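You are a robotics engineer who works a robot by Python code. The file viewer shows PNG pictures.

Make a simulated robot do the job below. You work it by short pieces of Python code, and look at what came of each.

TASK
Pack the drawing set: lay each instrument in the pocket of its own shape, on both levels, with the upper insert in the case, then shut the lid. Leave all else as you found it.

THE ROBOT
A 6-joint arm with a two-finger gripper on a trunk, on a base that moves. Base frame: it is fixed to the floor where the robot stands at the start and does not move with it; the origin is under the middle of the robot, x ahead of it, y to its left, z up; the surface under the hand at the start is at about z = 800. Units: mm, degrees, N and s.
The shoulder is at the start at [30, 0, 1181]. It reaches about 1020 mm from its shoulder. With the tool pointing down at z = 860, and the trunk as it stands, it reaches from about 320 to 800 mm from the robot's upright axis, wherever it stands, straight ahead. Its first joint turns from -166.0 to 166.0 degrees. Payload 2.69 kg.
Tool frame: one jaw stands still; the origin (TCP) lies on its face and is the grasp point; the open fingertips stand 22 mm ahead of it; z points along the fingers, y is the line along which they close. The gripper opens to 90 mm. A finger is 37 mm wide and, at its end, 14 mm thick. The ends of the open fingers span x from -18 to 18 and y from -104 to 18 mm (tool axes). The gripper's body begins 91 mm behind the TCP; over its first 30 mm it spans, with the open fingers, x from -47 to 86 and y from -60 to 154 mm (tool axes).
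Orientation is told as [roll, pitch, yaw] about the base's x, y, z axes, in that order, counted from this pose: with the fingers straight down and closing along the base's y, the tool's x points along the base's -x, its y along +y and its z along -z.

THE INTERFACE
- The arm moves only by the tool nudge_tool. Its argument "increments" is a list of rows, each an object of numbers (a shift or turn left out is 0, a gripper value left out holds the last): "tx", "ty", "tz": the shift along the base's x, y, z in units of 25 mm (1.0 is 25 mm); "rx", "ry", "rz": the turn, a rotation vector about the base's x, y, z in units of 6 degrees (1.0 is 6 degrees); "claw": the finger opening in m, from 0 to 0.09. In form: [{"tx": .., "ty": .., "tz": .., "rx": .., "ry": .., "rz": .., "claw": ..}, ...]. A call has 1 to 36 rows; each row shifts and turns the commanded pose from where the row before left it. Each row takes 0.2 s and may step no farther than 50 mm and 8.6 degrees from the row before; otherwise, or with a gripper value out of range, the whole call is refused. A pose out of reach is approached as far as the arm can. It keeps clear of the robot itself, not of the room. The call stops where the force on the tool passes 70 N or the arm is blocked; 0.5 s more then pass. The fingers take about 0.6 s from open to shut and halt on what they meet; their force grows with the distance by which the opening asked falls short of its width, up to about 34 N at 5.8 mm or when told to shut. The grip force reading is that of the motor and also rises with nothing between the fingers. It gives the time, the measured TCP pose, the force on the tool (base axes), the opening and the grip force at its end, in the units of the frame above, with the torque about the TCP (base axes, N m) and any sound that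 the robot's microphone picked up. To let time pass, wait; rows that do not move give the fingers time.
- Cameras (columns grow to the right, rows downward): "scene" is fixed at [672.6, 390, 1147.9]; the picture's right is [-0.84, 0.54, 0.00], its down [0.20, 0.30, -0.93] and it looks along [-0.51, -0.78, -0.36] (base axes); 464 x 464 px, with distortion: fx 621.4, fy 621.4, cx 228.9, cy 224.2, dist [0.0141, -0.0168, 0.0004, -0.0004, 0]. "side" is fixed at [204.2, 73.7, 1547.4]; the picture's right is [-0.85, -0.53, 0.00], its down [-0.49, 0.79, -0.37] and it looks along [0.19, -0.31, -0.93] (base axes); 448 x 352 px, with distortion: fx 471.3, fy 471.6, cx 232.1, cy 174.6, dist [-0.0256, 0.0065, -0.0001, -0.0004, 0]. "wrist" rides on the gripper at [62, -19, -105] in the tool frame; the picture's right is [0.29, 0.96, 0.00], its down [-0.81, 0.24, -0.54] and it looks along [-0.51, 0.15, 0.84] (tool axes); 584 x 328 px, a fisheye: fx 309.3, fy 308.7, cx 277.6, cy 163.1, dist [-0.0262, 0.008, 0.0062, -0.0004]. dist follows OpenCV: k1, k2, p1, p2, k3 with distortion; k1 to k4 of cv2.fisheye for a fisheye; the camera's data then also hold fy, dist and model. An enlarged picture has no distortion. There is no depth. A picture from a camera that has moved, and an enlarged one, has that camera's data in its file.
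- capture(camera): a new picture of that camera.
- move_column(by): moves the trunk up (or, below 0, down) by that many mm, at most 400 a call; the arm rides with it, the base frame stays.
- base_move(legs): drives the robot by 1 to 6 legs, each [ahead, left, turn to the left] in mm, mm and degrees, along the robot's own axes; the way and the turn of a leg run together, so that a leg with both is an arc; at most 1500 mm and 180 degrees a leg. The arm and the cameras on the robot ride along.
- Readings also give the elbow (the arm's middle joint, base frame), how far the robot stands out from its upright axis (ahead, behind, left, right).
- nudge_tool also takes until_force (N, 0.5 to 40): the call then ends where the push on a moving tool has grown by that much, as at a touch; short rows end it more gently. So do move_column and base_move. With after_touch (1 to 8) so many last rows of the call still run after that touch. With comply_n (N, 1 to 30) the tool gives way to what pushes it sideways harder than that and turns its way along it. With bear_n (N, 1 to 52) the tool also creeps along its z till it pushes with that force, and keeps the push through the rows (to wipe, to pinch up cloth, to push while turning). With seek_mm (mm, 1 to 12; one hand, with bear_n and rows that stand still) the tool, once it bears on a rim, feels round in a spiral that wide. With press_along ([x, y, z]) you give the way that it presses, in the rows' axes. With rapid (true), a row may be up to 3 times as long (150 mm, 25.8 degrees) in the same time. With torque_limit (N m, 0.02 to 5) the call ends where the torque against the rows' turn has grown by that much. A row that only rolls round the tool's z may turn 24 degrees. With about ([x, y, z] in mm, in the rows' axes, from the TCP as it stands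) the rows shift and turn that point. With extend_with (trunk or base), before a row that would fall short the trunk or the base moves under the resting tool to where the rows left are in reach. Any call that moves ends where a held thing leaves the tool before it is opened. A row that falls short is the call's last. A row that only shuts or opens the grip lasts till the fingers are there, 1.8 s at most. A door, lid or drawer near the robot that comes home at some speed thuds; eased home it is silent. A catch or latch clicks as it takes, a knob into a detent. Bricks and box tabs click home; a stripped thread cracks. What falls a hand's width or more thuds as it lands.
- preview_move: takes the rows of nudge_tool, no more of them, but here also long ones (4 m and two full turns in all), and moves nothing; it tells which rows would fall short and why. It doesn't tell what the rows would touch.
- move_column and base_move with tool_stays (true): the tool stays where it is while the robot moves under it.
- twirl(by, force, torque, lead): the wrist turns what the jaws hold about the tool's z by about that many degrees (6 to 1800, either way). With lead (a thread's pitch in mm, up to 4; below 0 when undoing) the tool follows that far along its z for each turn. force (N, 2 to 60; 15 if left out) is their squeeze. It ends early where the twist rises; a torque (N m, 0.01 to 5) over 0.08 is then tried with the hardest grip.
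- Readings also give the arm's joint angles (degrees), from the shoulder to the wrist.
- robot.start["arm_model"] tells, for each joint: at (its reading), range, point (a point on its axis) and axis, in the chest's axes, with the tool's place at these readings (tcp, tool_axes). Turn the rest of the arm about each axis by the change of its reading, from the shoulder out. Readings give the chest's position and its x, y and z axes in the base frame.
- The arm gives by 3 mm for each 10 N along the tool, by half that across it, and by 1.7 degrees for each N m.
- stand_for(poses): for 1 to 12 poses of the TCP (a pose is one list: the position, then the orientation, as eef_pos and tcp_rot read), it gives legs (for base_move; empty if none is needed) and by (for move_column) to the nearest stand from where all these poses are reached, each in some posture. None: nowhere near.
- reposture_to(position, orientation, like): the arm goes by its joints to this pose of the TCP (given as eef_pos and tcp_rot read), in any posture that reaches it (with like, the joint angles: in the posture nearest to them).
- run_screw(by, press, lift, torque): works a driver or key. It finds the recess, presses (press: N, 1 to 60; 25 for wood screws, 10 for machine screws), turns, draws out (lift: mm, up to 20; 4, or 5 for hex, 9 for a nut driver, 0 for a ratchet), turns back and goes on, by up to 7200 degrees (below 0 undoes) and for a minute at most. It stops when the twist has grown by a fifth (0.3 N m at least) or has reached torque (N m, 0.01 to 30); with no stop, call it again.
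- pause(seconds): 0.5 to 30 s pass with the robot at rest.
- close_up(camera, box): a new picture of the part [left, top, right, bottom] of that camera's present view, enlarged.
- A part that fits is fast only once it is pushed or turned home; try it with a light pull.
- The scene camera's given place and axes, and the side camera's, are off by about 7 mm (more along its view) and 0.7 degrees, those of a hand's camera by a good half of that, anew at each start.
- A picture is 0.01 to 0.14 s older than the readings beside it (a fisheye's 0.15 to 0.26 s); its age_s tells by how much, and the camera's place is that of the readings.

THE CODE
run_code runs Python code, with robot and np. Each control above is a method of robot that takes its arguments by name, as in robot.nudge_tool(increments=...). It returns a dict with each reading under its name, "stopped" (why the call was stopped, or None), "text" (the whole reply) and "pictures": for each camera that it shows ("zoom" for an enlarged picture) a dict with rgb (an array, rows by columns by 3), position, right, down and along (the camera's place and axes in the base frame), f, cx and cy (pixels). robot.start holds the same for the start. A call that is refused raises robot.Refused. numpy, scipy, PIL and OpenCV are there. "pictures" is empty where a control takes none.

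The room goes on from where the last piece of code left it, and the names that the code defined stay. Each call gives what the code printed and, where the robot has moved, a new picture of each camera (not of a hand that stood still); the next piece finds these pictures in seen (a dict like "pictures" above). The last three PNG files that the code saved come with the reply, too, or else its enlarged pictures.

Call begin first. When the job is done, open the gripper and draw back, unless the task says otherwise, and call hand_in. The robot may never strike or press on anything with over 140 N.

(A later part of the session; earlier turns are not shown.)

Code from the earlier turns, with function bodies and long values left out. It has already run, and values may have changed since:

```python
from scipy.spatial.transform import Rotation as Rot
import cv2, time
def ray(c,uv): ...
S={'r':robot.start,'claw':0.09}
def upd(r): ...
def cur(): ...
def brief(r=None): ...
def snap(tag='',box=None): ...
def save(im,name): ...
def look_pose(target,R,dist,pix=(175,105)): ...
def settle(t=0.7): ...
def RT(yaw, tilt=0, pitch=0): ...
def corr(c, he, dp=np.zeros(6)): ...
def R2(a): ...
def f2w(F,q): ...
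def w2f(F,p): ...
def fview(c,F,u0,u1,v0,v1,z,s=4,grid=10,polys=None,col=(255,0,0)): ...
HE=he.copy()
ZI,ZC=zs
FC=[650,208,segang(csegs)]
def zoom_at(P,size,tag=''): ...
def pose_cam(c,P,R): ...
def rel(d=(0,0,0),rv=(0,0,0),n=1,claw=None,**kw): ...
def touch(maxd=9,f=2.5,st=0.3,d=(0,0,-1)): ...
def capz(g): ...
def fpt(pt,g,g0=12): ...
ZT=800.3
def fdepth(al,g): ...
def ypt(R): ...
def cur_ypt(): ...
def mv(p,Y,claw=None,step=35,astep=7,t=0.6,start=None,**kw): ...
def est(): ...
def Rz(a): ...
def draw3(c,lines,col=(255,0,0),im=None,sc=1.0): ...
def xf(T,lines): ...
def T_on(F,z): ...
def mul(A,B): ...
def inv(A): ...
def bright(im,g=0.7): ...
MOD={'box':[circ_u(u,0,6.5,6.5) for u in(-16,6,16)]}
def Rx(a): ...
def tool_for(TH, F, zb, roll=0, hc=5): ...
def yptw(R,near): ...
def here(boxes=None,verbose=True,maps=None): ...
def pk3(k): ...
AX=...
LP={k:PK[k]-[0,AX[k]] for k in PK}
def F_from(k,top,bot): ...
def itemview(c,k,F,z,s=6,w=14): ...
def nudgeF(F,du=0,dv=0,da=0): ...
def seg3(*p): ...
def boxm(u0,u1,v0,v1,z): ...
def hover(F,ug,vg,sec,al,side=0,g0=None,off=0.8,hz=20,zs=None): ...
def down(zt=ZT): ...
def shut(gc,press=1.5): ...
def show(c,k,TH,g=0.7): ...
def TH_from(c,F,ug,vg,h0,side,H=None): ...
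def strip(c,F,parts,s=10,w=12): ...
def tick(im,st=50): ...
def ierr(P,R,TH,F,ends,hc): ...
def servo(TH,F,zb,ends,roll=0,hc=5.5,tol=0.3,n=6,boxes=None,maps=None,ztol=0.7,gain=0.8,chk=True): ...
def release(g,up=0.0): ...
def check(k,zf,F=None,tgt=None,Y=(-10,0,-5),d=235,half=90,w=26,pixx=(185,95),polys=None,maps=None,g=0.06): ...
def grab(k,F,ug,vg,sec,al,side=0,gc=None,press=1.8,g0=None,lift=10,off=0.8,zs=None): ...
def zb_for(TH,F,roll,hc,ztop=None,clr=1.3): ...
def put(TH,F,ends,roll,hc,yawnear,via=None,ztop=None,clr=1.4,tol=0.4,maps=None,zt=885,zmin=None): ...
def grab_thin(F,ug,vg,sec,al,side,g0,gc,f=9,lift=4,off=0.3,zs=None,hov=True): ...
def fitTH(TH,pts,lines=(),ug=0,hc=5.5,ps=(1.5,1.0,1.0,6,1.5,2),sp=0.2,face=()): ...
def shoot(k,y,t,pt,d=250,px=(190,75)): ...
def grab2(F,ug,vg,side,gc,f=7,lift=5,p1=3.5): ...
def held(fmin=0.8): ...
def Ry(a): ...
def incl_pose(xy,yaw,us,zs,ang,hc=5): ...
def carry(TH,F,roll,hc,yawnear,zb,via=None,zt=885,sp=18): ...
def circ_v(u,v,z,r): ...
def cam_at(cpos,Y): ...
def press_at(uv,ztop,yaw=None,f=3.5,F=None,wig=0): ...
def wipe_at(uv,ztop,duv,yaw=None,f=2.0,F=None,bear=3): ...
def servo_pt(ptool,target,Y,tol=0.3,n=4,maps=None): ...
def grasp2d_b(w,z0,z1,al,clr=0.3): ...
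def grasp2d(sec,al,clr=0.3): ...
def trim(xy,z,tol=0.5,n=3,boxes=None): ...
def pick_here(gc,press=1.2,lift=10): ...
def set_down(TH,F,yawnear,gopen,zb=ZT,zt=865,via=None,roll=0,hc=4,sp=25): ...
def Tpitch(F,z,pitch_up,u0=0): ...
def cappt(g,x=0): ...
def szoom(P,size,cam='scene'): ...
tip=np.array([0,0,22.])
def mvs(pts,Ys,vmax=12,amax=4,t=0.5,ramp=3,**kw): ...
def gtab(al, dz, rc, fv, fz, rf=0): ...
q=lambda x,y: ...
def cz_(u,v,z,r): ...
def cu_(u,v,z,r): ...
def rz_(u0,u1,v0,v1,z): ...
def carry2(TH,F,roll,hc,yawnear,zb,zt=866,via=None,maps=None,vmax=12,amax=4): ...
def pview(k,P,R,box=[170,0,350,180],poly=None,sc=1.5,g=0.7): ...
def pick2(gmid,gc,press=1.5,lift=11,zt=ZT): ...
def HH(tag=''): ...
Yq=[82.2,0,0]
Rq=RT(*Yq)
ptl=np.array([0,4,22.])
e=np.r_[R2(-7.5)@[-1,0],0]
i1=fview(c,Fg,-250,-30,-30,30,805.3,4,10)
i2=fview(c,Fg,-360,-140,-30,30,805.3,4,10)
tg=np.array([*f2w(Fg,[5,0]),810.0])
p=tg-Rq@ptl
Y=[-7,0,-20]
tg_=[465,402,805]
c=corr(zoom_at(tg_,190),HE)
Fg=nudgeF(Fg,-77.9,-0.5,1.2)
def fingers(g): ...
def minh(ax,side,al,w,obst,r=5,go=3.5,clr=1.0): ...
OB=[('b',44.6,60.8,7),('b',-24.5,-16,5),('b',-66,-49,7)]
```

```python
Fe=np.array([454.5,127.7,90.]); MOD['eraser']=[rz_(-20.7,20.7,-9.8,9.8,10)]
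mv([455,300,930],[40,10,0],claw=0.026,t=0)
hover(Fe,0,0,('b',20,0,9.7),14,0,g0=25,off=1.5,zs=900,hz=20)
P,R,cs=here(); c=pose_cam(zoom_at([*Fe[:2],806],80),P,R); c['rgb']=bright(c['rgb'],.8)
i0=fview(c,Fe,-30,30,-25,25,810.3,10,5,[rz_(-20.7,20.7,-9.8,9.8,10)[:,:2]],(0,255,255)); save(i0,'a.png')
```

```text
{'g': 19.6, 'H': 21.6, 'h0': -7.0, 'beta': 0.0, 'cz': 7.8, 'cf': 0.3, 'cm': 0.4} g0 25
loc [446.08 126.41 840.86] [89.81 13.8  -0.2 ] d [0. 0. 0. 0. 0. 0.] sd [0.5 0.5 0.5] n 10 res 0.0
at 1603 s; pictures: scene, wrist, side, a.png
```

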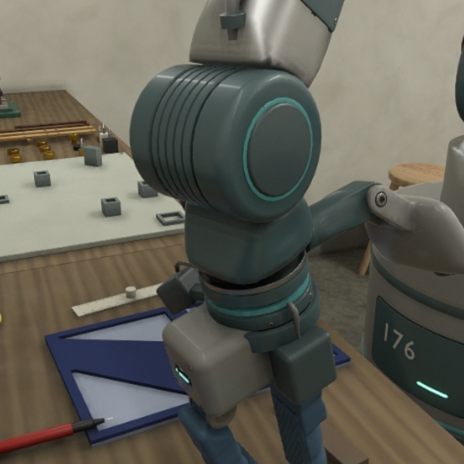

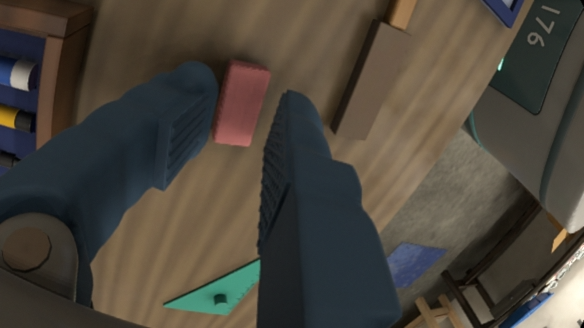

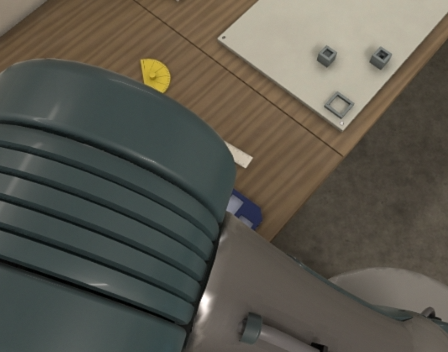

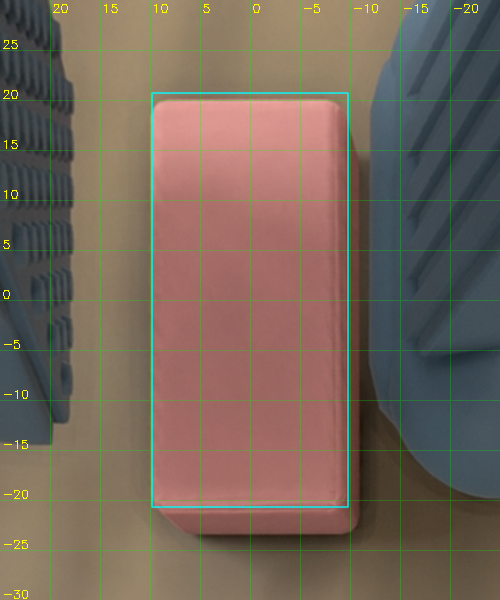

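```python
c1=pick2(22,16.8,press=1.5)
TH=TH_from(c1,Fe,0,0,S['pick']['G']['h0'],0)
Fe2=np.array([*f2w(Fg,[104,0]),Fg[2]+90]); T=tool_for(TH,Fe2,ZT+4,0,4); Y=yptw(T[1],85); p0=cur()[0]; print(T[0],Y)
mvs([[p0[0],p0[1],850],[490,380,850],[*T[0][:2],850],T[0]],[cur_ypt(),Y,Y,Y],vmax=16); held()
r=touch(8,f=2.0,st=0.4); HH('touch'); S['gheld']=None
release(23,0.8); rel((0,0,6),n=3); rel((0,0,35),n=2); settle(0.5)
c=corr(snap(),HE); c['rgb']=bright(c['rgb'],.7); save(fview(c,Fg,-80,130,-40,40,808,4,10),'a.png')
```

```text
touch True H 24.4 expected 24.0 xy err [2.6 1.2] F [-0.3, 1.5, 0.9]
t 1612.9 pos [447.7, 129.9, 822.3] rot [14.0, -0.3, 89.9] F [-1.4, 0.6, 4.2] T [0.03, 0.06, 0.01] gap 19.0 gf 12.0 stop None
loc [447.37 129.49 823.19] [89.87 13.97  0.34] d [0. 0. 0. 0. 0. 0.] sd [0.5 0.5 0.5] n 4 res 0.0
H at grip 22.9
None
t 1615.3 pos [447.7, 129.5, 832.1] rot [14.0, -0.3, 89.9] F [-0.5, -0.1, -0.5] T [0.01, 0.01, -0.01] gap 19.0 gf 11.9 stop None
[562.13080384 397.04940346 827.18573696] [83.4122396  13.96572948  0.34143942]
touch H 22.7 xy [562.3 398.9] gap 19.0 gf 11.9 F [-0.4, -0.5, 0.6] stop stopped in row 14: the force on the tool changed b
t 1625.9 pos [562.4, 399.0, 823.0] rot [14.0, -0.1, 83.6] F [0.5, 0.5, 0.3] T [0.01, 0.01, 0.0] gap 22.9 gf 0.0 stop None
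at 1629 s; pictures: scene, wrist, side, a.png
```

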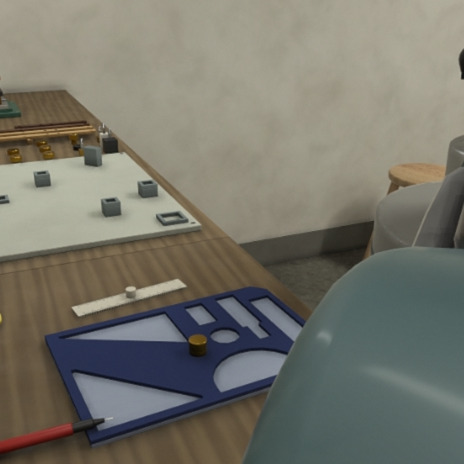

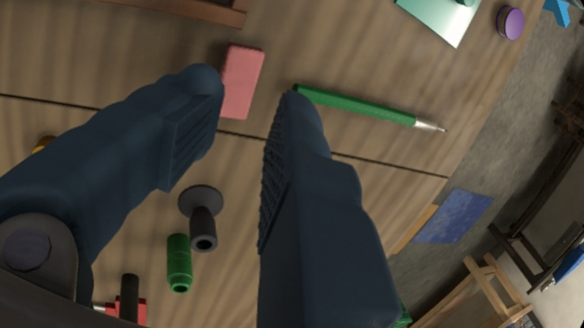

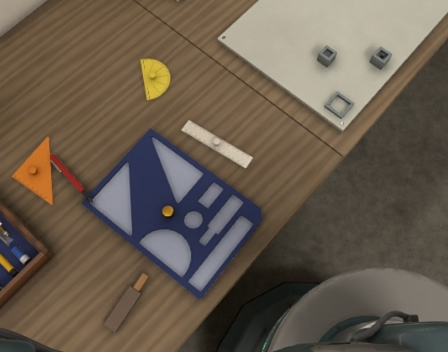

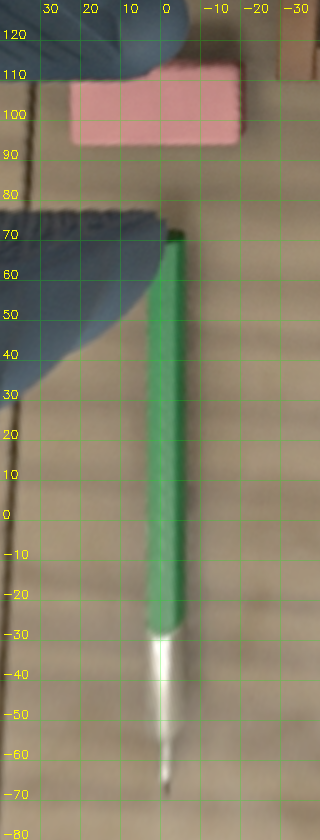

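```python
Yq=[Fg[2]+90,0,0]; Rq=RT(*Yq)
tg=np.array([*f2w(Fg,[-65.5,0]),807.0]); p=tg-Rq@tip
mv([p[0],p[1],862],Yq,claw=0.003); mv(p+[0,0,10],Yq,step=12)
c=corr(snap('',[200,40,360,200]),HE); c['rgb']=bright(c['rgb'],.7); i0=fview(c,Fg,-90,-30,-20,20,805.3,10,5)
mv(p+[0,0,2.5],Yq,start=est(),step=4,until_force=3)
r=touch(7,f=3.0); settle(0.5); HH('touch'); print(w2f(Fg,est()[0][:2]))
c=corr(snap(),HE); c['rgb']=bright(c['rgb'],.7); save(cv2.resize(c['rgb'],None,fx=2,fy=2,interpolation=cv2.INTER_CUBIC),'b.png'); save(i0,'a.png')
```

```text
touch H 25.8 xy [401.4 414. ] gap 3.9 gf 0.1 F [0.7, -0.3, 0.5] stop 
[-64.62918552   0.19778334]
at 1638 s; pictures: scene, wrist, side, b.png, a.png
```

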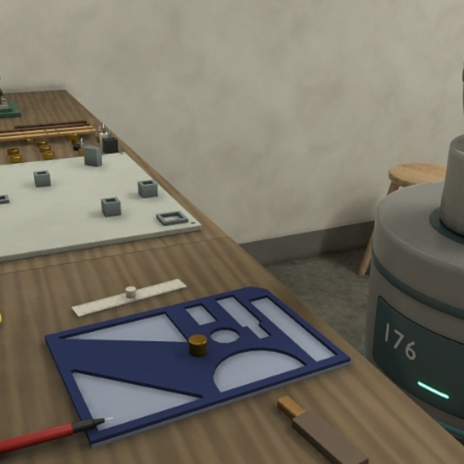

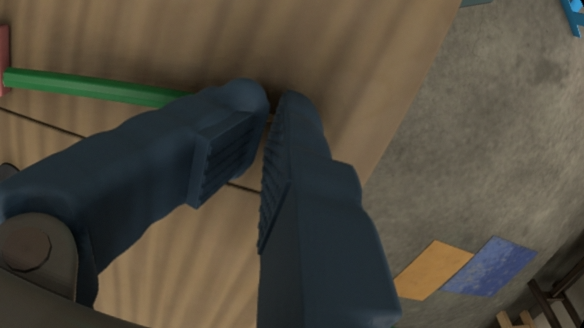

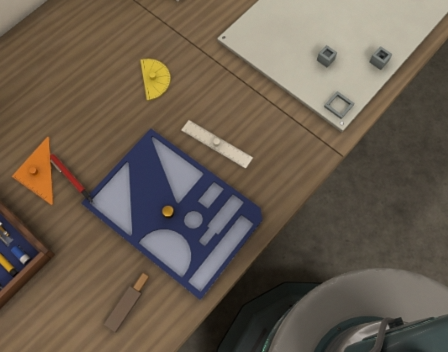

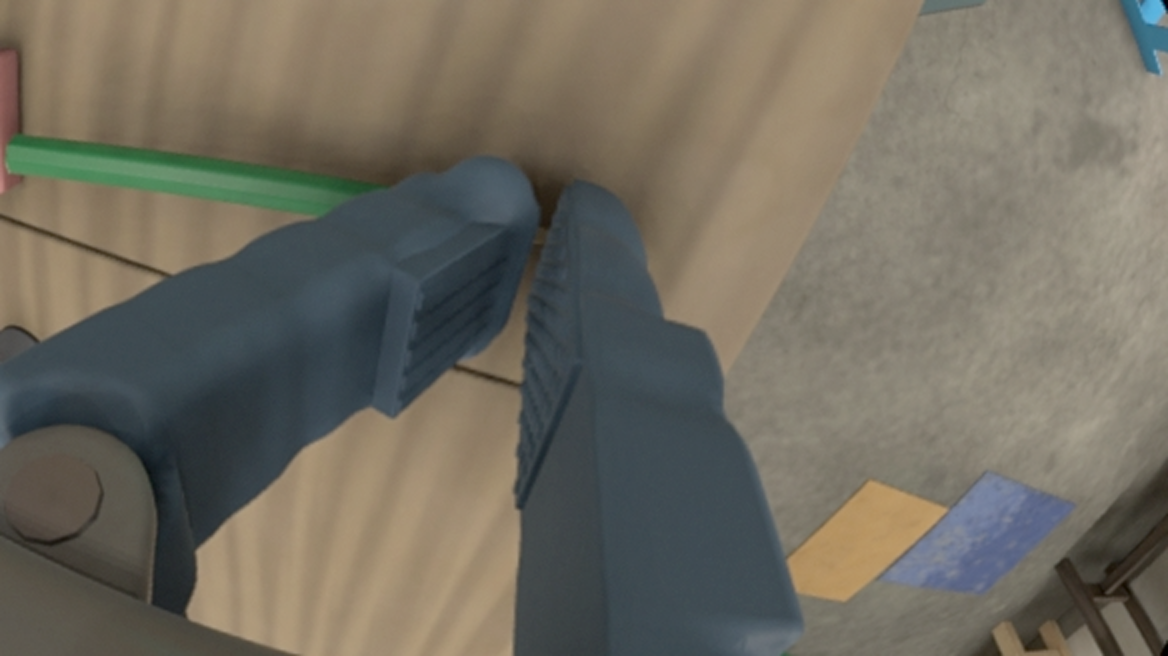

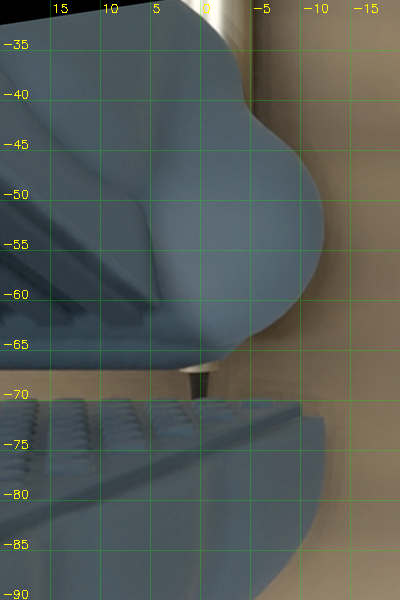

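```python
r=rel((0,0,0),n=6,bear_n=4); settle(0.5); HH('bear')
def endpos(c,uv,piv,L):
    d=ray(c,[uv])[0]; o=c['position']-piv; b=o@d; t=-b+np.sqrt(b*b-o@o+L*L); X=c['position']+t*d; return X
c=corr(snap(),HE); c['rgb']=bright(c['rgb'],.7)
im=c['rgb'].copy()
for ang in (0,5,10,15):
    X=np.array([[*f2w(Fg,[-55+125*np.cos(np.radians(ang)),0]),805.3+125*np.sin(np.radians(ang))],[*f2w(Fg,[-55,0]),805.3]]); im=draw3(dict(c,rgb=im),[np.linspace(X[0],X[1],10)],(255,0,0))
save(cv2.resize(im[:170,:330],None,fx=3.5,fy=3.5,interpolation=cv2.INTER_CUBIC),'b.png')
```

```text
bear H 25.6 xy [401.5 414.1] gap 3.9 gf 0.2 F [-0.6, 0.2, 4.4] stop
at 1641 s; pictures: scene, wrist, side, b.png
```

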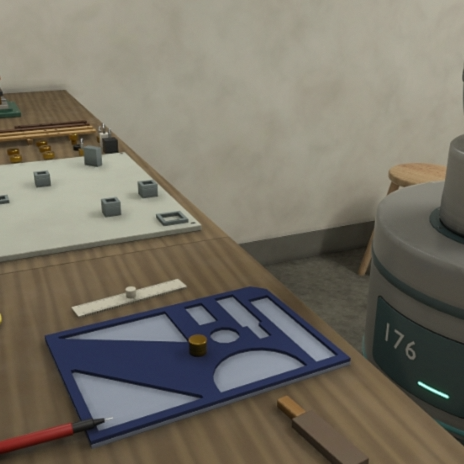

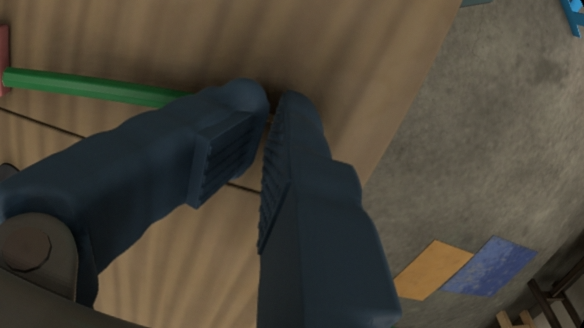

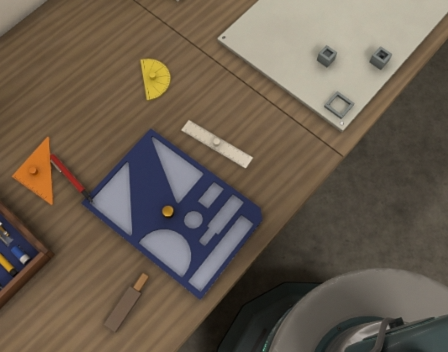

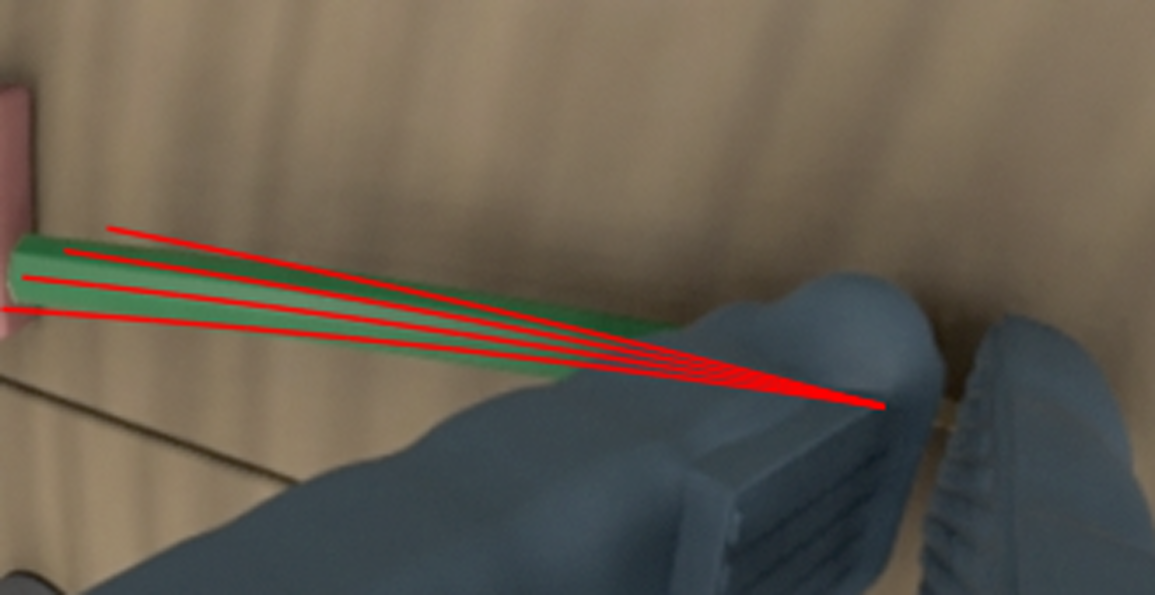

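```python
e=np.r_[R2(Fg[2])@[1,0],0]
def lookp():
    c=corr(snap(),HE); c['rgb']=bright(c['rgb'],.7); return c['rgb'][:190,:330]
r=rel(e*45,n=15,bear_n=4); settle(0.5); HH('push'); i1=lookp()
save(cv2.resize(i1,None,fx=3,fy=3,interpolation=cv2.INTER_CUBIC),'b.png')
```

```text
push H 27.6 xy [447.5 409.7] gap 3.9 gf 0.1 F [-0.6, -1.6, 2.7] stop
at 1644 s; pictures: scene, wrist, side, b.png
```

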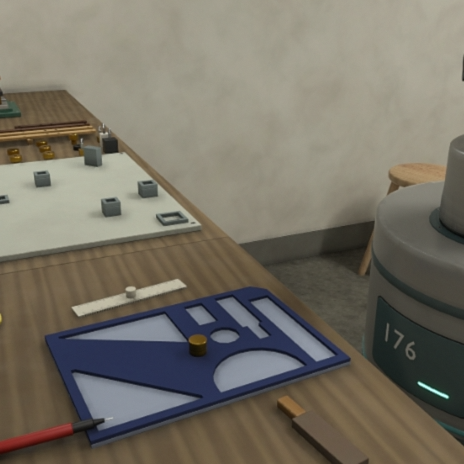

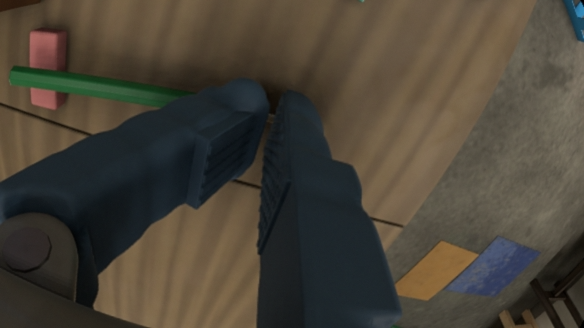

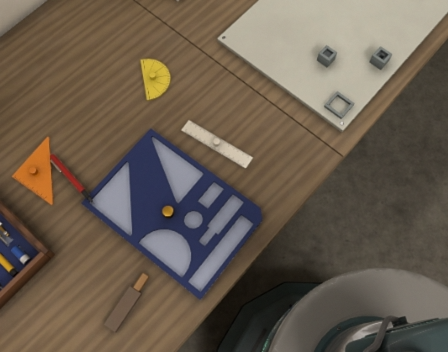

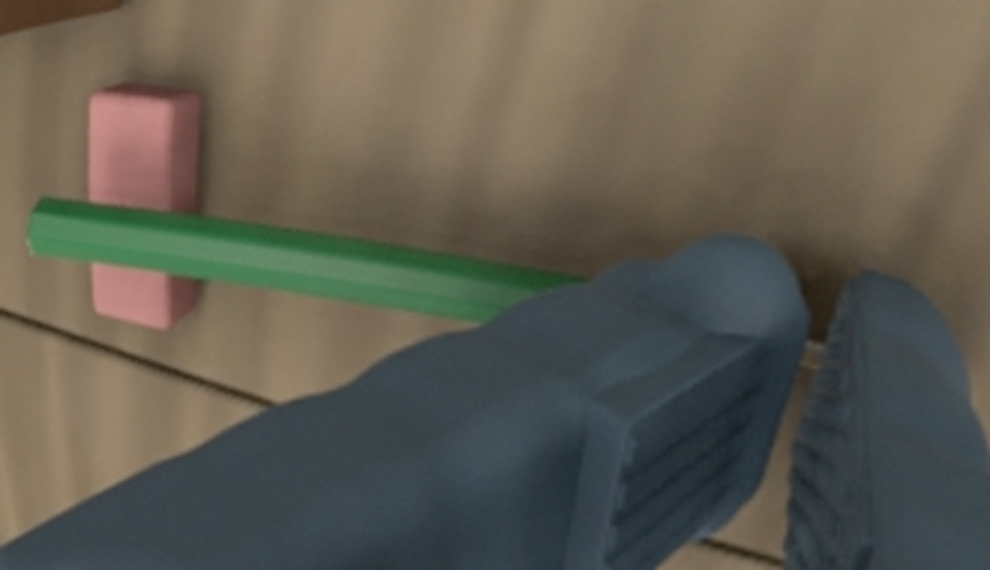

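```python
ims=[]
for L,back in ((28,4.5),(26,3)):
    rel((0,0,4.5),n=6); rel(-e*back,n=2); settle(0.5)
    r=touch(8,f=3.0); rel((0,0,0),n=5,bear_n=4.5); HH('bear'); ims.append(lookp())
    r=rel(e*L,n=10,bear_n=4.5); settle(0.5); HH('push'); ims.append(lookp())
save(cv2.resize(np.vstack([np.hstack(ims[:2]),np.hstack(ims[2:])]),None,fx=1.8,fy=1.8,interpolation=cv2.INTER_CUBIC),'b.png')
```

```text
bear H 25.9 xy [441.3 410.5] gap 3.9 gf 0.2 F [-0.4, 0.0, 5.5] stop 
push H 26.1 xy [470.7 407.4] gap 3.9 gf 0.0 F [-1.3, 0.8, 4.1] stop 
bear H 25.3 xy [468.  408.3] gap 3.9 gf 0.1 F [-0.8, -0.2, 5.7] stop 
push H 24.6 xy [493.7 404.2] gap 3.9 gf 0.0 F [-1.9, 0.1, 4.7] stop
at 1667 s; pictures: scene, wrist, side, b.png
```

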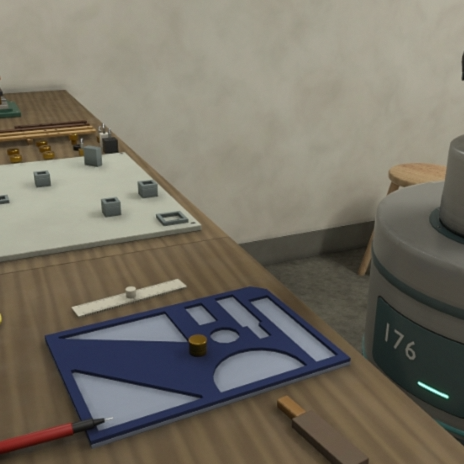

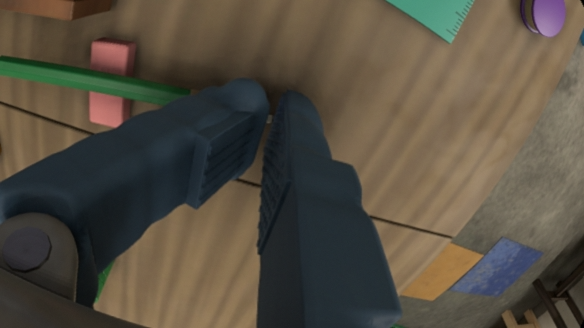

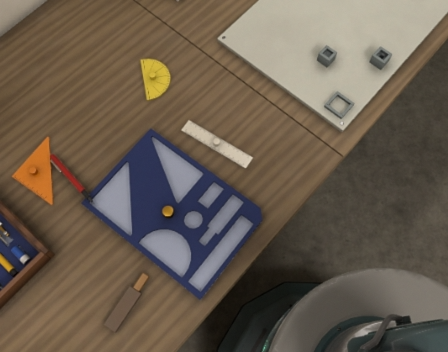

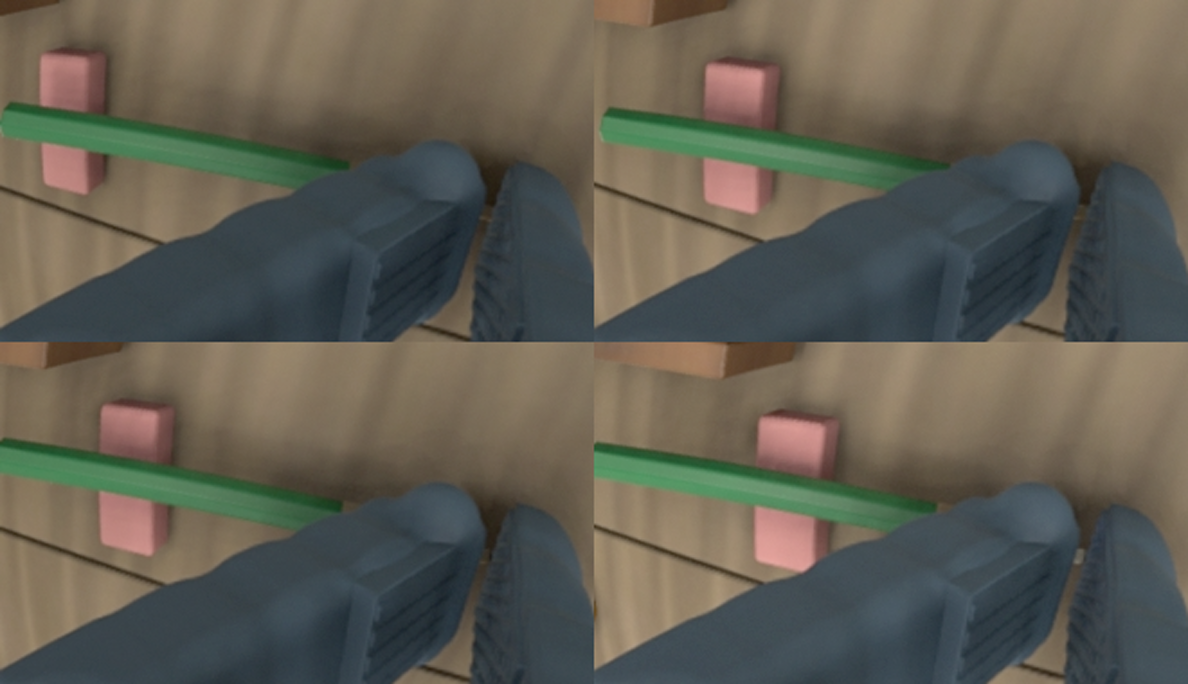

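```python
rel((0,0,14),n=20); rel((0,0,35),n=3); settle(0.5)
Fg2=nudgeF(Fg,94,0); vs=[]
for Y,d,px in [([70,0,10],200,(195,95)),([-7,0,-18],215,(195,110))]:
    tg_=[*f2w(Fg2,[-3,0]),812]; p=look_pose(tg_,RT(*Y),d,px); print(p); mv([p[0],p[1],max(p[2],890)],Y,claw=0.07,t=0); mv(p,Y)
    P,R,cs=here(); c=pose_cam(zoom_at(tg_,185),P,R); c['rgb']=bright(c['rgb'],.8); vs.append(c); print(w2f(Fg2,c['position'][:2]),c['position'][2])
save(np.hstack([fview(c,Fg2,-90,90,-30,30,814.5,6,10) for c in vs]),'a.png')
```

```text
[499.14143608 387.26472692 885.81391743]
loc [499.8  386.03 885.39] [69.74 -0.1   9.99] d [0. 0. 0. 0. 0. 0.] sd [0.5 0.5 0.5] n 0 res 0.0
[-60.94992006 -92.95697225] 981.7723458398928
[561.13381869 445.89338621 904.24366637]
loc [560.   447.44 904.88] [ -7.28   0.16 -17.96] d [0. 0. 0. 0. 0. 0.] sd [0.5 0.5 0.5] n 7 res 0.0
[-26.40553943  36.39770852] 1025.2173655298789
at 1680 s; pictures: scene, wrist, side, a.png
```

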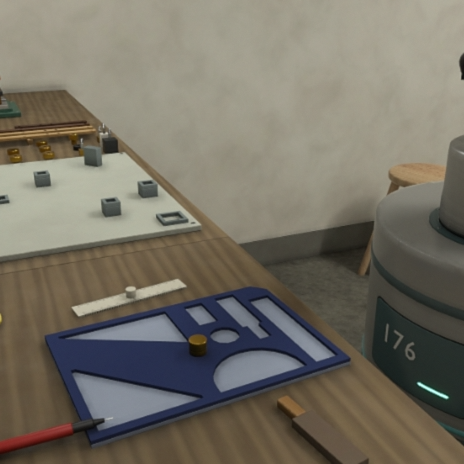

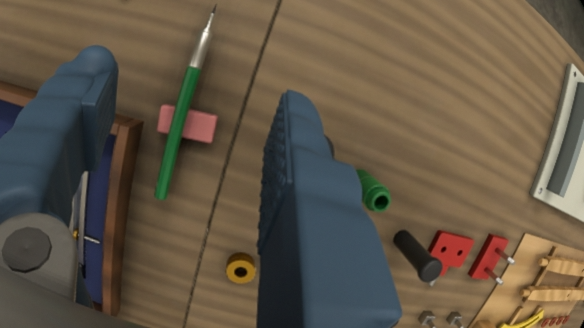

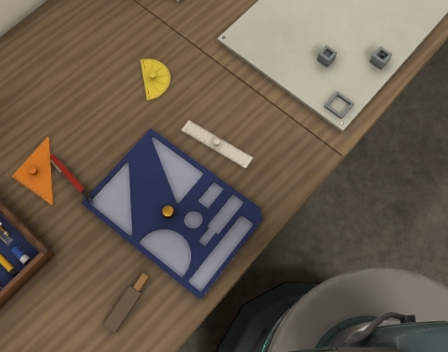

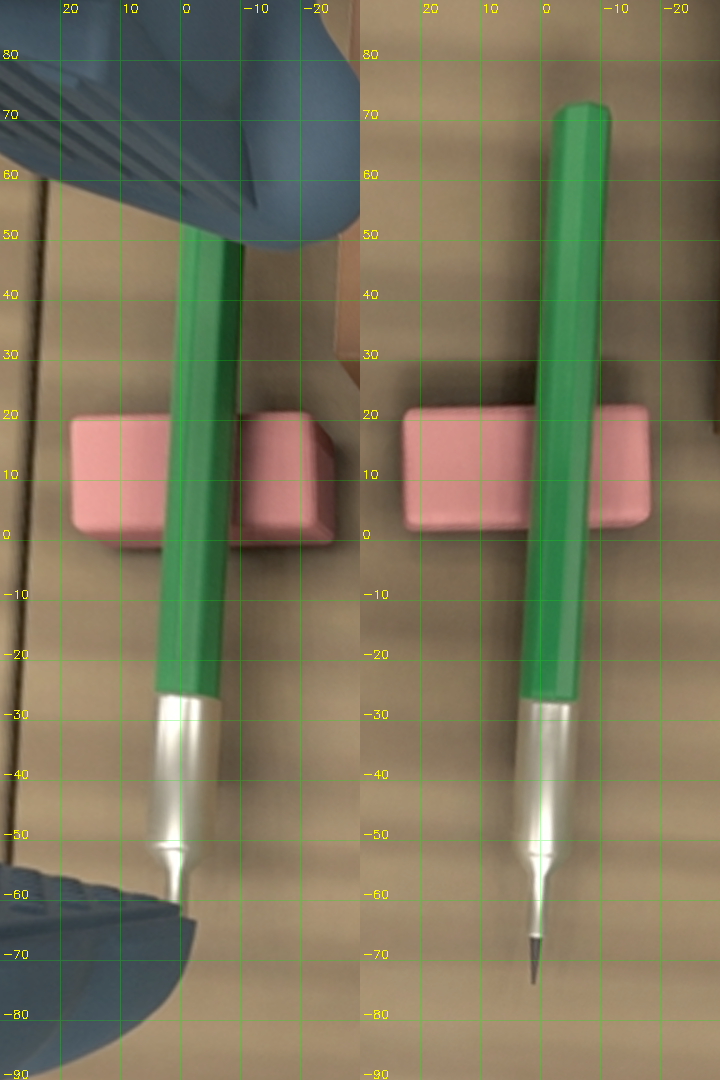

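```python
MOD['green']=[cu_(-27,0,5,5),cu_(-52.5,0,5,5),cu_(69.9,0,5,4.6),np.array([[-74.1,0,5],[-57,0,5]]),cu_(-66.3,0,5,1.75)]
Fg3=nudgeF(Fg2,0.4,-2.7,-3.2); ZA=814.4
def penpose(F,ug,zax,al,w,side=0,off=0.7,pitch=0):
    g=5+12*np.cos(np.radians(w))-7; A=np.array([0,-5-off,capz(g)[1]+12*np.sin(np.radians(w))]); Y=[F[2]+side,al,pitch]
    return np.array([*f2w(F,[ug,0]),zax])-RT(*Y)@A,Y,g
pg,Yg,g=penpose(Fg3,-36,ZA,20,12); print(pg,Yg,g,pg[2]-ZT-np.array(fdepth(20,14.5)))
mv([pg[0],pg[1],880],Yg,claw=0.0145); mv(pg+[0,0,22],Yg,step=12)
P,R,cs=here(); c=pose_cam(snap('',[170,0,370,200]),P,R); i0=draw3(dict(c,rgb=bright(c['rgb'],.7)),xf(T_on(Fg3,ZA-5),MOD['green']))
mv(pg+[0,0,1.5],Yg,start=(P,R),step=4,until_force=2.5)
r=touch(5,f=1.8); settle(0.5); HH('table'); P,R,cs=here(); print(np.round(P-pg,1),w2f(Fg3,P[:2])-w2f(Fg3,pg[:2]))
c=pose_cam(snap('',[170,0,370,200]),P,R); i1=draw3(dict(c,rgb=bright(c['rgb'],.7)),xf(T_on(Fg3,ZA-5),MOD['green']))
save(np.hstack([i0,i1]),'a.png')
```

```text
[524.07921547 401.91602084 823.00368533] [np.float64(-9.787760399639811), 20, 0] 9.737771208805668 [2.03044767 2.1284387 ]
loc [522.61 402.   844.86] [-9.98 20.01  0.26] d [0. 0. 0. 0. 0. 0.] sd [0.5 0.5 0.5] n 10 res 0.0
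table H 22.6 xy [524.5 402.8] gap 14.6 gf 0.0 F [-0.4, -1.7, 0.4] stop 
loc [524.49 402.76 822.89] [-9.47 20.08 -0.24] d [0. 0. 0. 0. 0. 0.] sd [0.5 0.5 0.5] n 0 res 0.0
[ 0.4  0.8 -0.1] [0.25735972 0.90392605]
at 1689 s; pictures: scene, wrist, side, a.png
```

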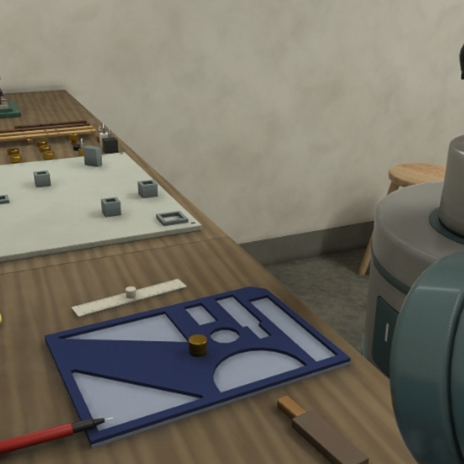

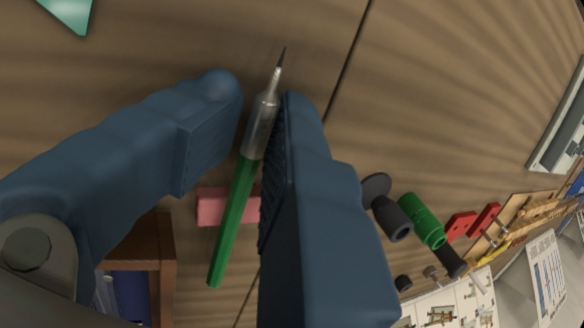

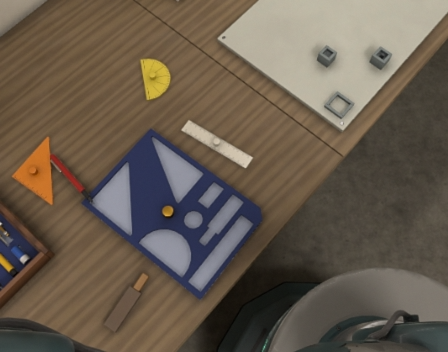

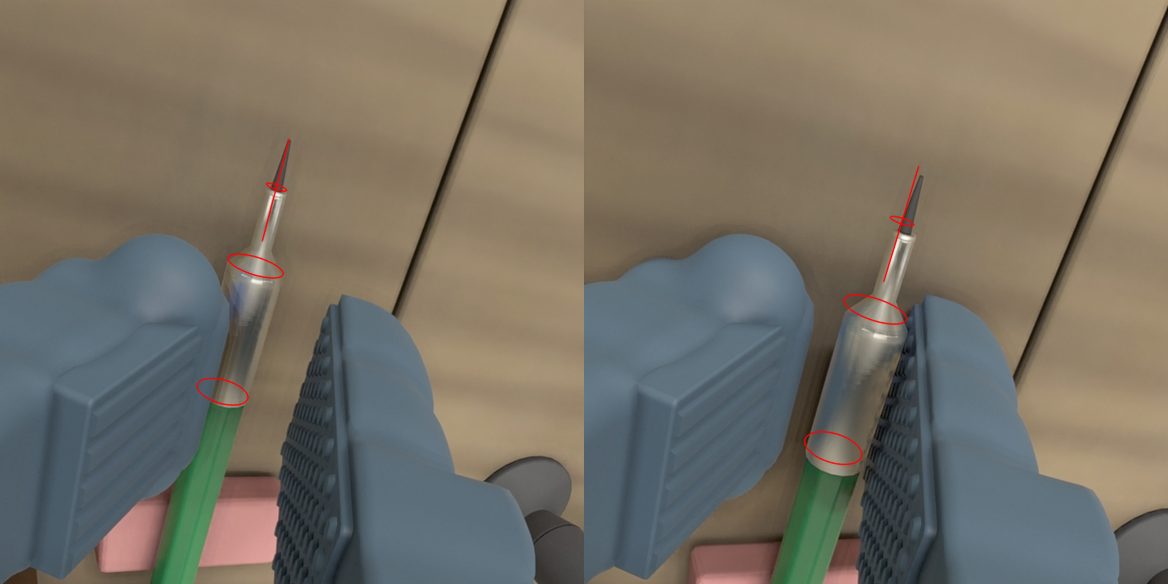

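```python
rel((0,-0.5,1.1),n=2); settle(0.5)
upd(robot.nudge_tool(increments=[{'claw':0.0113},{},{'claw':0.007},{},{},{}])); HH('shut')
r=rel((0,0,12),n=6); settle(0.5); HH('lift'); S['gheld']=S['r']['finger_gap']; S['stop']=r['stopped']; held()
A=np.array([0,-5,capz(9.8)[1]+12*np.sin(np.radians(11))]); Ri=RT(0,20,0).T
TH=(A-Ri@np.array([-36,0,5.]),Ri)
c2=corr(snap('',[200,30,330,160]),HE); c3=corr(snap('',[150,150,328,328]),HE)
save(cv2.resize(show(c2,'green',TH),None,fx=1.5,fy=1.5,interpolation=cv2.INTER_CUBIC),'a.png'); save(cv2.resize(show(c3,'green',TH),None,fx=1.5,fy=1.5,interpolation=cv2.INTER_CUBIC),'b.png')
```

```text
shut H 22.9 xy [524.7 401.6] gap 9.5 gf 16.6 F [-0.1, 0.4, -0.7] stop 
lift H 34.2 xy [524.9 401.5] gap 9.5 gf 16.8 F [-0.2, 0.5, 0.9] stop
at 1695 s; pictures: scene, wrist, side, a.png, b.png
```

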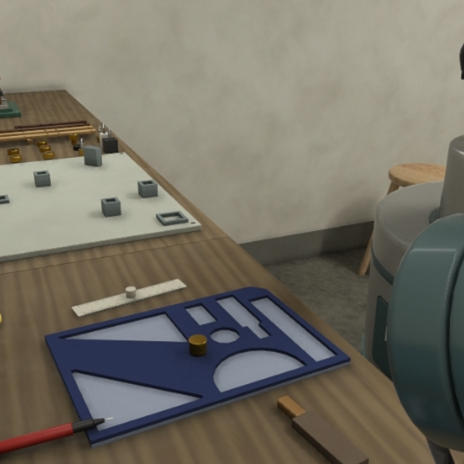

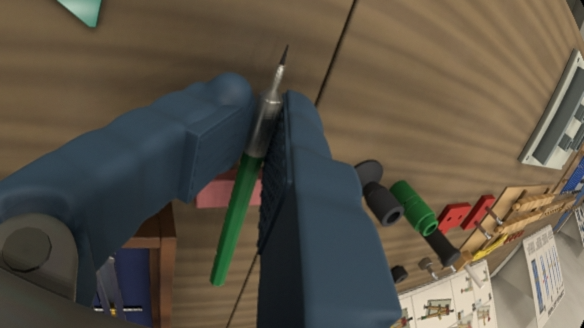

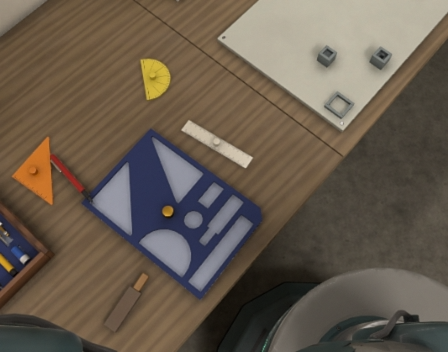

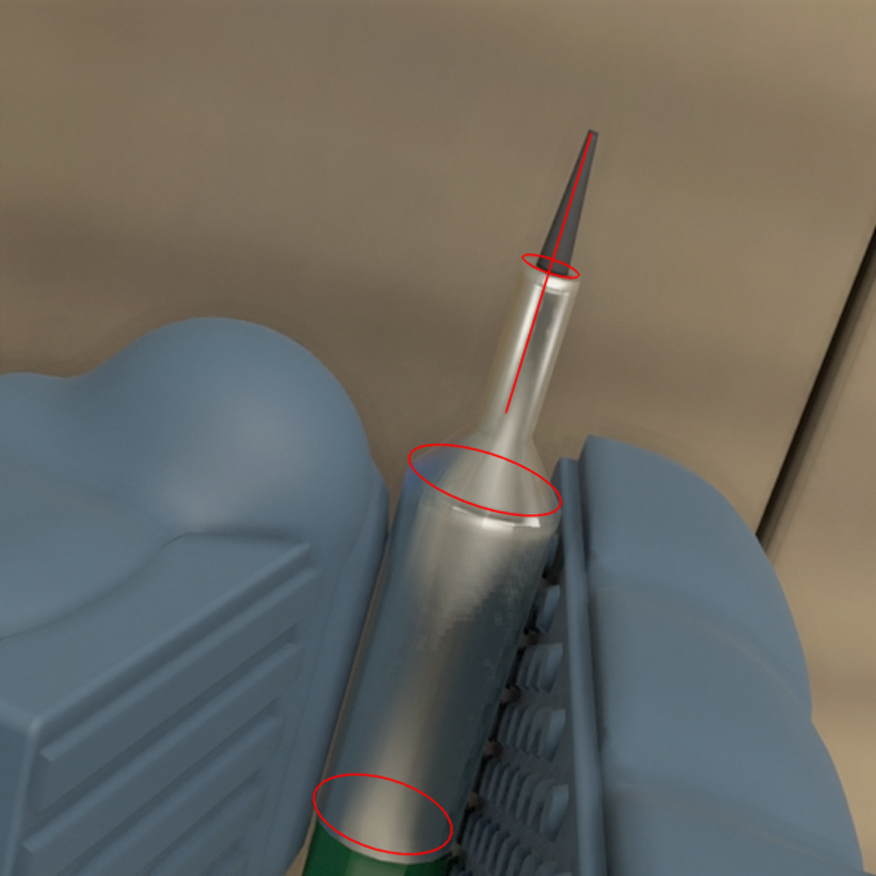

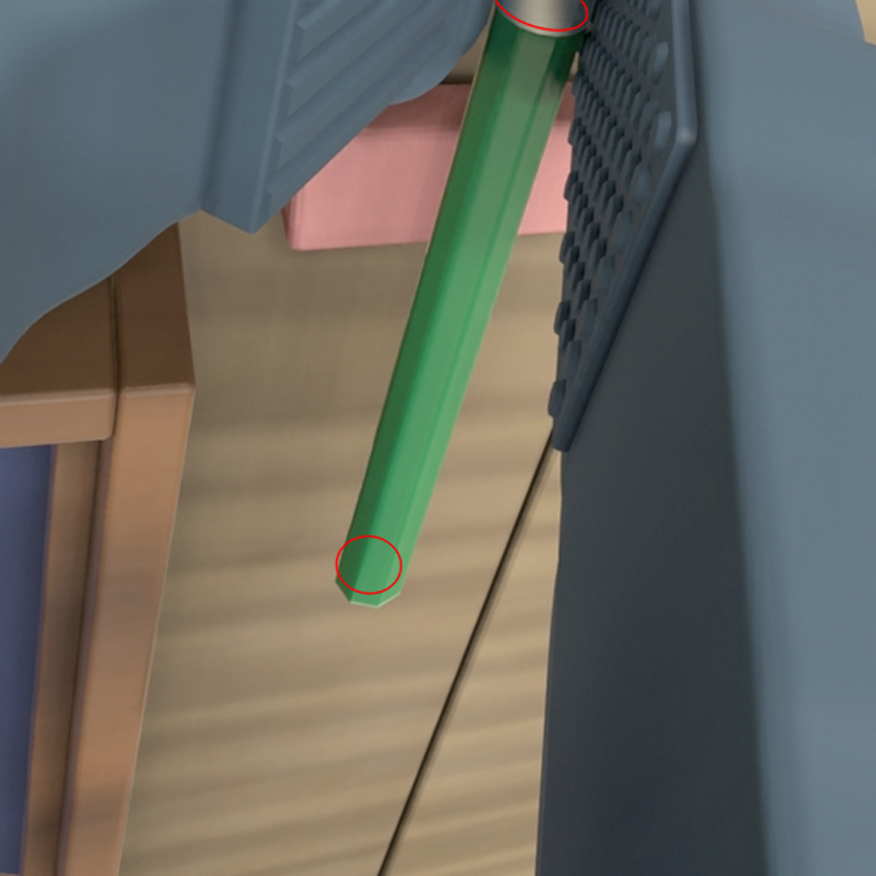

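```python
pts=[(c2,q(593,131),(-74.1,0,5)),(c2,q(385,821),(-26.8,0,5)),(c3,q(368,578),(69.9,0,5))]
TH2=fitTH(TH,pts,ug=-36,hc=5,ps=(1.5,0.7,1.0,0.1,2.0,1.5),sp=0.2,face=[((-50,0,5),-4.95),((-20,0,5),-4.95)])
print([np.round(TH2[1]@np.array([u,0,5.])+TH2[0],2) for u in (-74,-36,70)])
TH=TH2
def pen_target(TH,Fp,ug,hb,pitch_dn,roll,uend):
    # item bottom hb over the foam at u=ug, pitched so that +u goes down by pitch_dn; the end uend keeps its place along u
    Rr=Rot.from_euler('y',pitch_dn,degrees=True).as_matrix()@Rx(roll); c=np.array([ug,0,5.])
    du=(uend-ug)*(1-np.cos(np.radians(pitch_dn)))*0.7
    Ti=mul(T_on(Fp,ZC+hb),(c-Rr@c+[du,0,0],Rr)); return Ti,mul(Ti,inv(TH))
def clear3(T,g,ob,F=None):
    F=FC if F is None else F; Q=fingers(g); nf=len(Q)*7//22; out=[]
    pts=[np.c_[np.full(len(Q),x),Q] for x in (-15.5,0,15.5)]; W=np.vstack(pts)@T[1].T+T[0]; uv=w2f(F,W[:,:2]); h=W[:,2]-ZC; top=np.zeros(len(W))
    for (u0,u1,v0,v1,t) in ob: top=np.where((uv[:,0]>u0-3)&(uv[:,0]<u1+3)&(uv[:,1]>v0-.5)&(uv[:,1]<v1+.5),np.maximum(top,t),top)
    i=np.argmin(h-top); return round(float((h-top)[i]),1),np.round(uv[i]).tolist()
OB3=[(-60,21,44.6,60.6,5.4),(-64,-57,45.5,59.7,7.9),(21,42,44.5,60.7,8),(-60,10,-23.4,-17.2,4.6),(-80,-60,-27.5,-13,6.8),(10,20,-24.5,-16,7),(55,72,-28.5,-12,6)]
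Fp=np.array([*f2w(FC,[0,AX['green']]),FC[2]])
for roll in (0,3,6,9):
  for hb in (9,10):
    Ti,T=pen_target(TH,Fp,-36,hb,5.5,roll,70); print(roll,hb,np.round(ypt(T[1]),1),clear3(T,9.8,OB3),clear3(T,13.2,OB3),'end bottom',round((Ti[1]@[69.9,0,0]+Ti[0])[2]-ZC,1))
```

```text
fit [-0.1  -0.09  0.63  0.   -0.89 -0.22] sd [0.24 0.25 0.55 0.1  0.27 0.14] res [-0.02  0.03 -0.08 -0.07 -0.   -0.    0.05  0.09]
[array([38.1 , -4.93,  6.88]), array([ 0.1 , -4.87,  6.28]), array([-105.88,   -4.69,    4.59])]
0 9 [-9.4 20.  -6.4] (-4.0, [-21.0, 45.0]) (-4.0, [-21.0, 45.0]) end bottom -1.1
0 10 [-9.4 20.  -6.4] (-3.0, [-21.0, 45.0]) (-3.0, [-21.0, 45.0]) end bottom -0.1
3 9 [-9.3 23.  -6.4] (-3.5, [-21.0, 44.0]) (-3.5, [-21.0, 44.0]) end bottom -1.1
3 10 [-9.3 23.  -6.4] (-2.5, [-21.0, 44.0]) (-2.5, [-21.0, 44.0]) end bottom -0.1
6 9 [-9.3 26.  -6.4] (-2.7, [-21.0, 45.0]) (-2.7, [-21.0, 45.0]) end bottom -1.1
6 10 [-9.3 26.  -6.4] (-1.7, [-21.0, 45.0]) (-1.7, [-21.0, 45.0]) end bottom -0.1
9 9 [-9.2 29.  -6.3] (-2.2, [-21.0, 45.0]) (-3.7, [-22.0, 4.0]) end bottom -1.1
9 10 [-9.2 29.  -6.3] (-1.2, [-21.0, 45.0]) (-2.7, [-22.0, 4.0]) end bottom -0.1
at 1695 s; pictures: none, as the robot has not moved
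```

```python
for roll in (8,10,12):
  for hb in (12,12.6):
    Ti,T=pen_target(TH,Fp,-36,hb,7.3,roll,70); print(roll,hb,np.round(ypt(T[1]),1),clear3(T,9.8,OB3),clear3(T,13.2,OB3),'end bottom',round((Ti[1]@[69.9,0,0]+Ti[0])[2]-ZC,1))
def servoT(TH,Ti,ends,tol=0.35,n=4,gain=0.7,ztol=0.8,maps=None,F=None):
    T=mul(Ti,inv(TH)); F=Fp if F is None else F
    for i in range(n+1):
        held(); P,R,cs=here(verbose=False,maps=maps); Tn=mul((P,R),TH); X=np.array([[u,0,5.] for u in ends])
        Wn=X@Tn[1].T+Tn[0]; Wt=X@Ti[1].T+Ti[0]; e=np.c_[(Wn-Wt)[:,:2]@R2(F[2]),(Wn-Wt)[:,2]]
        rv=Rot.from_matrix(T[1]@R.T).as_rotvec(degrees=True); print('  err',np.round(e,2).tolist(),'rv',np.round(rv,2),S.get('nloc'))
        if (np.abs(e[:,:2]).max()<tol and np.abs(e[:,2]).max()<ztol) or i==n: break
        if np.abs(rv[:2]).max()<0.45: rv[:2]=0
        if abs(e[0,1]-e[-1,1])<tol*1.6: rv[2]=0
        m=Wn.mean(0); dm=Wt.mean(0)-m; d=dm*(gain if np.linalg.norm(dm)<1.5 else 1)-np.cross(np.radians(rv),m-P)
        rel(d,rv,n=max(1,int(np.linalg.norm(d)/2)+1),until_force=4); settle(0.7)
    return P,R,e
Ti,T=pen_target(TH,Fp,-36,12.6,7.3,9,70); Yp=yptw(T[1],-10); p0=cur()[0]; print(T[0],Yp)
mvs([[p0[0],p0[1],875],[*T[0][:2],875],T[0]+[0,0,16]],[cur_ypt(),Yp,Yp]); held(); brief()
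P,R,cs=here(); mv(T[0]+[0,0,5],Yp,start=(P,R),step=4,until_force=3); held()
P,R,e=servoT(TH,(Ti[0]+[0,0,5],Ti[1]),(-60,70),tol=0.45,n=3,ztol=1.2)
save(np.hstack([pview('green',P,R,[200,30,330,160],sc=1),pview('green',P,R,[150,150,328,328],sc=1)]),'a.png')
```

```text
8 12 [-9.2 28.  -8.2] (0.0, [-21.0, 44.0]) (-0.7, [-22.0, 3.0]) end bottom -1.4
8 12.6 [-9.2 28.  -8.2] (0.6, [-21.0, 44.0]) (-0.1, [-22.0, 3.0]) end bottom -0.8
10 12 [-9.2 30.1 -8.1] (0.6, [-21.0, 45.0]) (-1.5, [-22.0, 4.0]) end bottom -1.3
10 12.6 [-9.2 30.1 -8.1] (1.2, [-21.0, 45.0]) (-0.9, [-22.0, 4.0]) end bottom -0.7
12 12 [-9.2 32.1 -8.1] (-0.0, [-22.0, 7.0]) (-2.4, [-22.0, 4.0]) end bottom -1.3
12 12.6 [-9.2 32.1 -8.1] (0.6, [-22.0, 7.0]) (-1.8, [-22.0, 4.0]) end bottom -0.7
[621.26655575 243.14811922 837.07713251] [-9.23391587 29.0490307  -8.14513474]
t 1700.2 pos [620.0, 243.1, 853.4] rot [28.7, 8.0, -9.1] F [-0.1, -0.3, -0.2] T [-0.02, -0.02, 0.0] gap 9.5 gf 16.1 stop None
loc [619.88 244.55 853.49] [-9.55 28.67 -8.04] d [-0.37  0.78 -0.41 -0.01  0.09 -0.38] sd [0.11 0.06 0.08] n 323 res 0.14
  err [[0.64, -0.2, 0.54], [0.69, -0.73, 0.92]] rv [0.02 0.17 0.24] (305, 0.14)
  err [[-0.1, 0.08, 0.02], [-0.04, -0.5, 0.53]] rv [0.03 0.22 0.26] (304, 0.13)
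  err [[0.58, 0.02, -0.49], [0.63, -0.51, -0.12]] rv [0.02 0.16 0.24] (303, 0.13)
  err [[-0.13, -0.39, 0.09], [-0.23, -0.89, -0.64]] rv [-0.22 -0.29  0.24] (300, 0.14)
at 1706 s; pictures: scene, wrist, side, a.png
```

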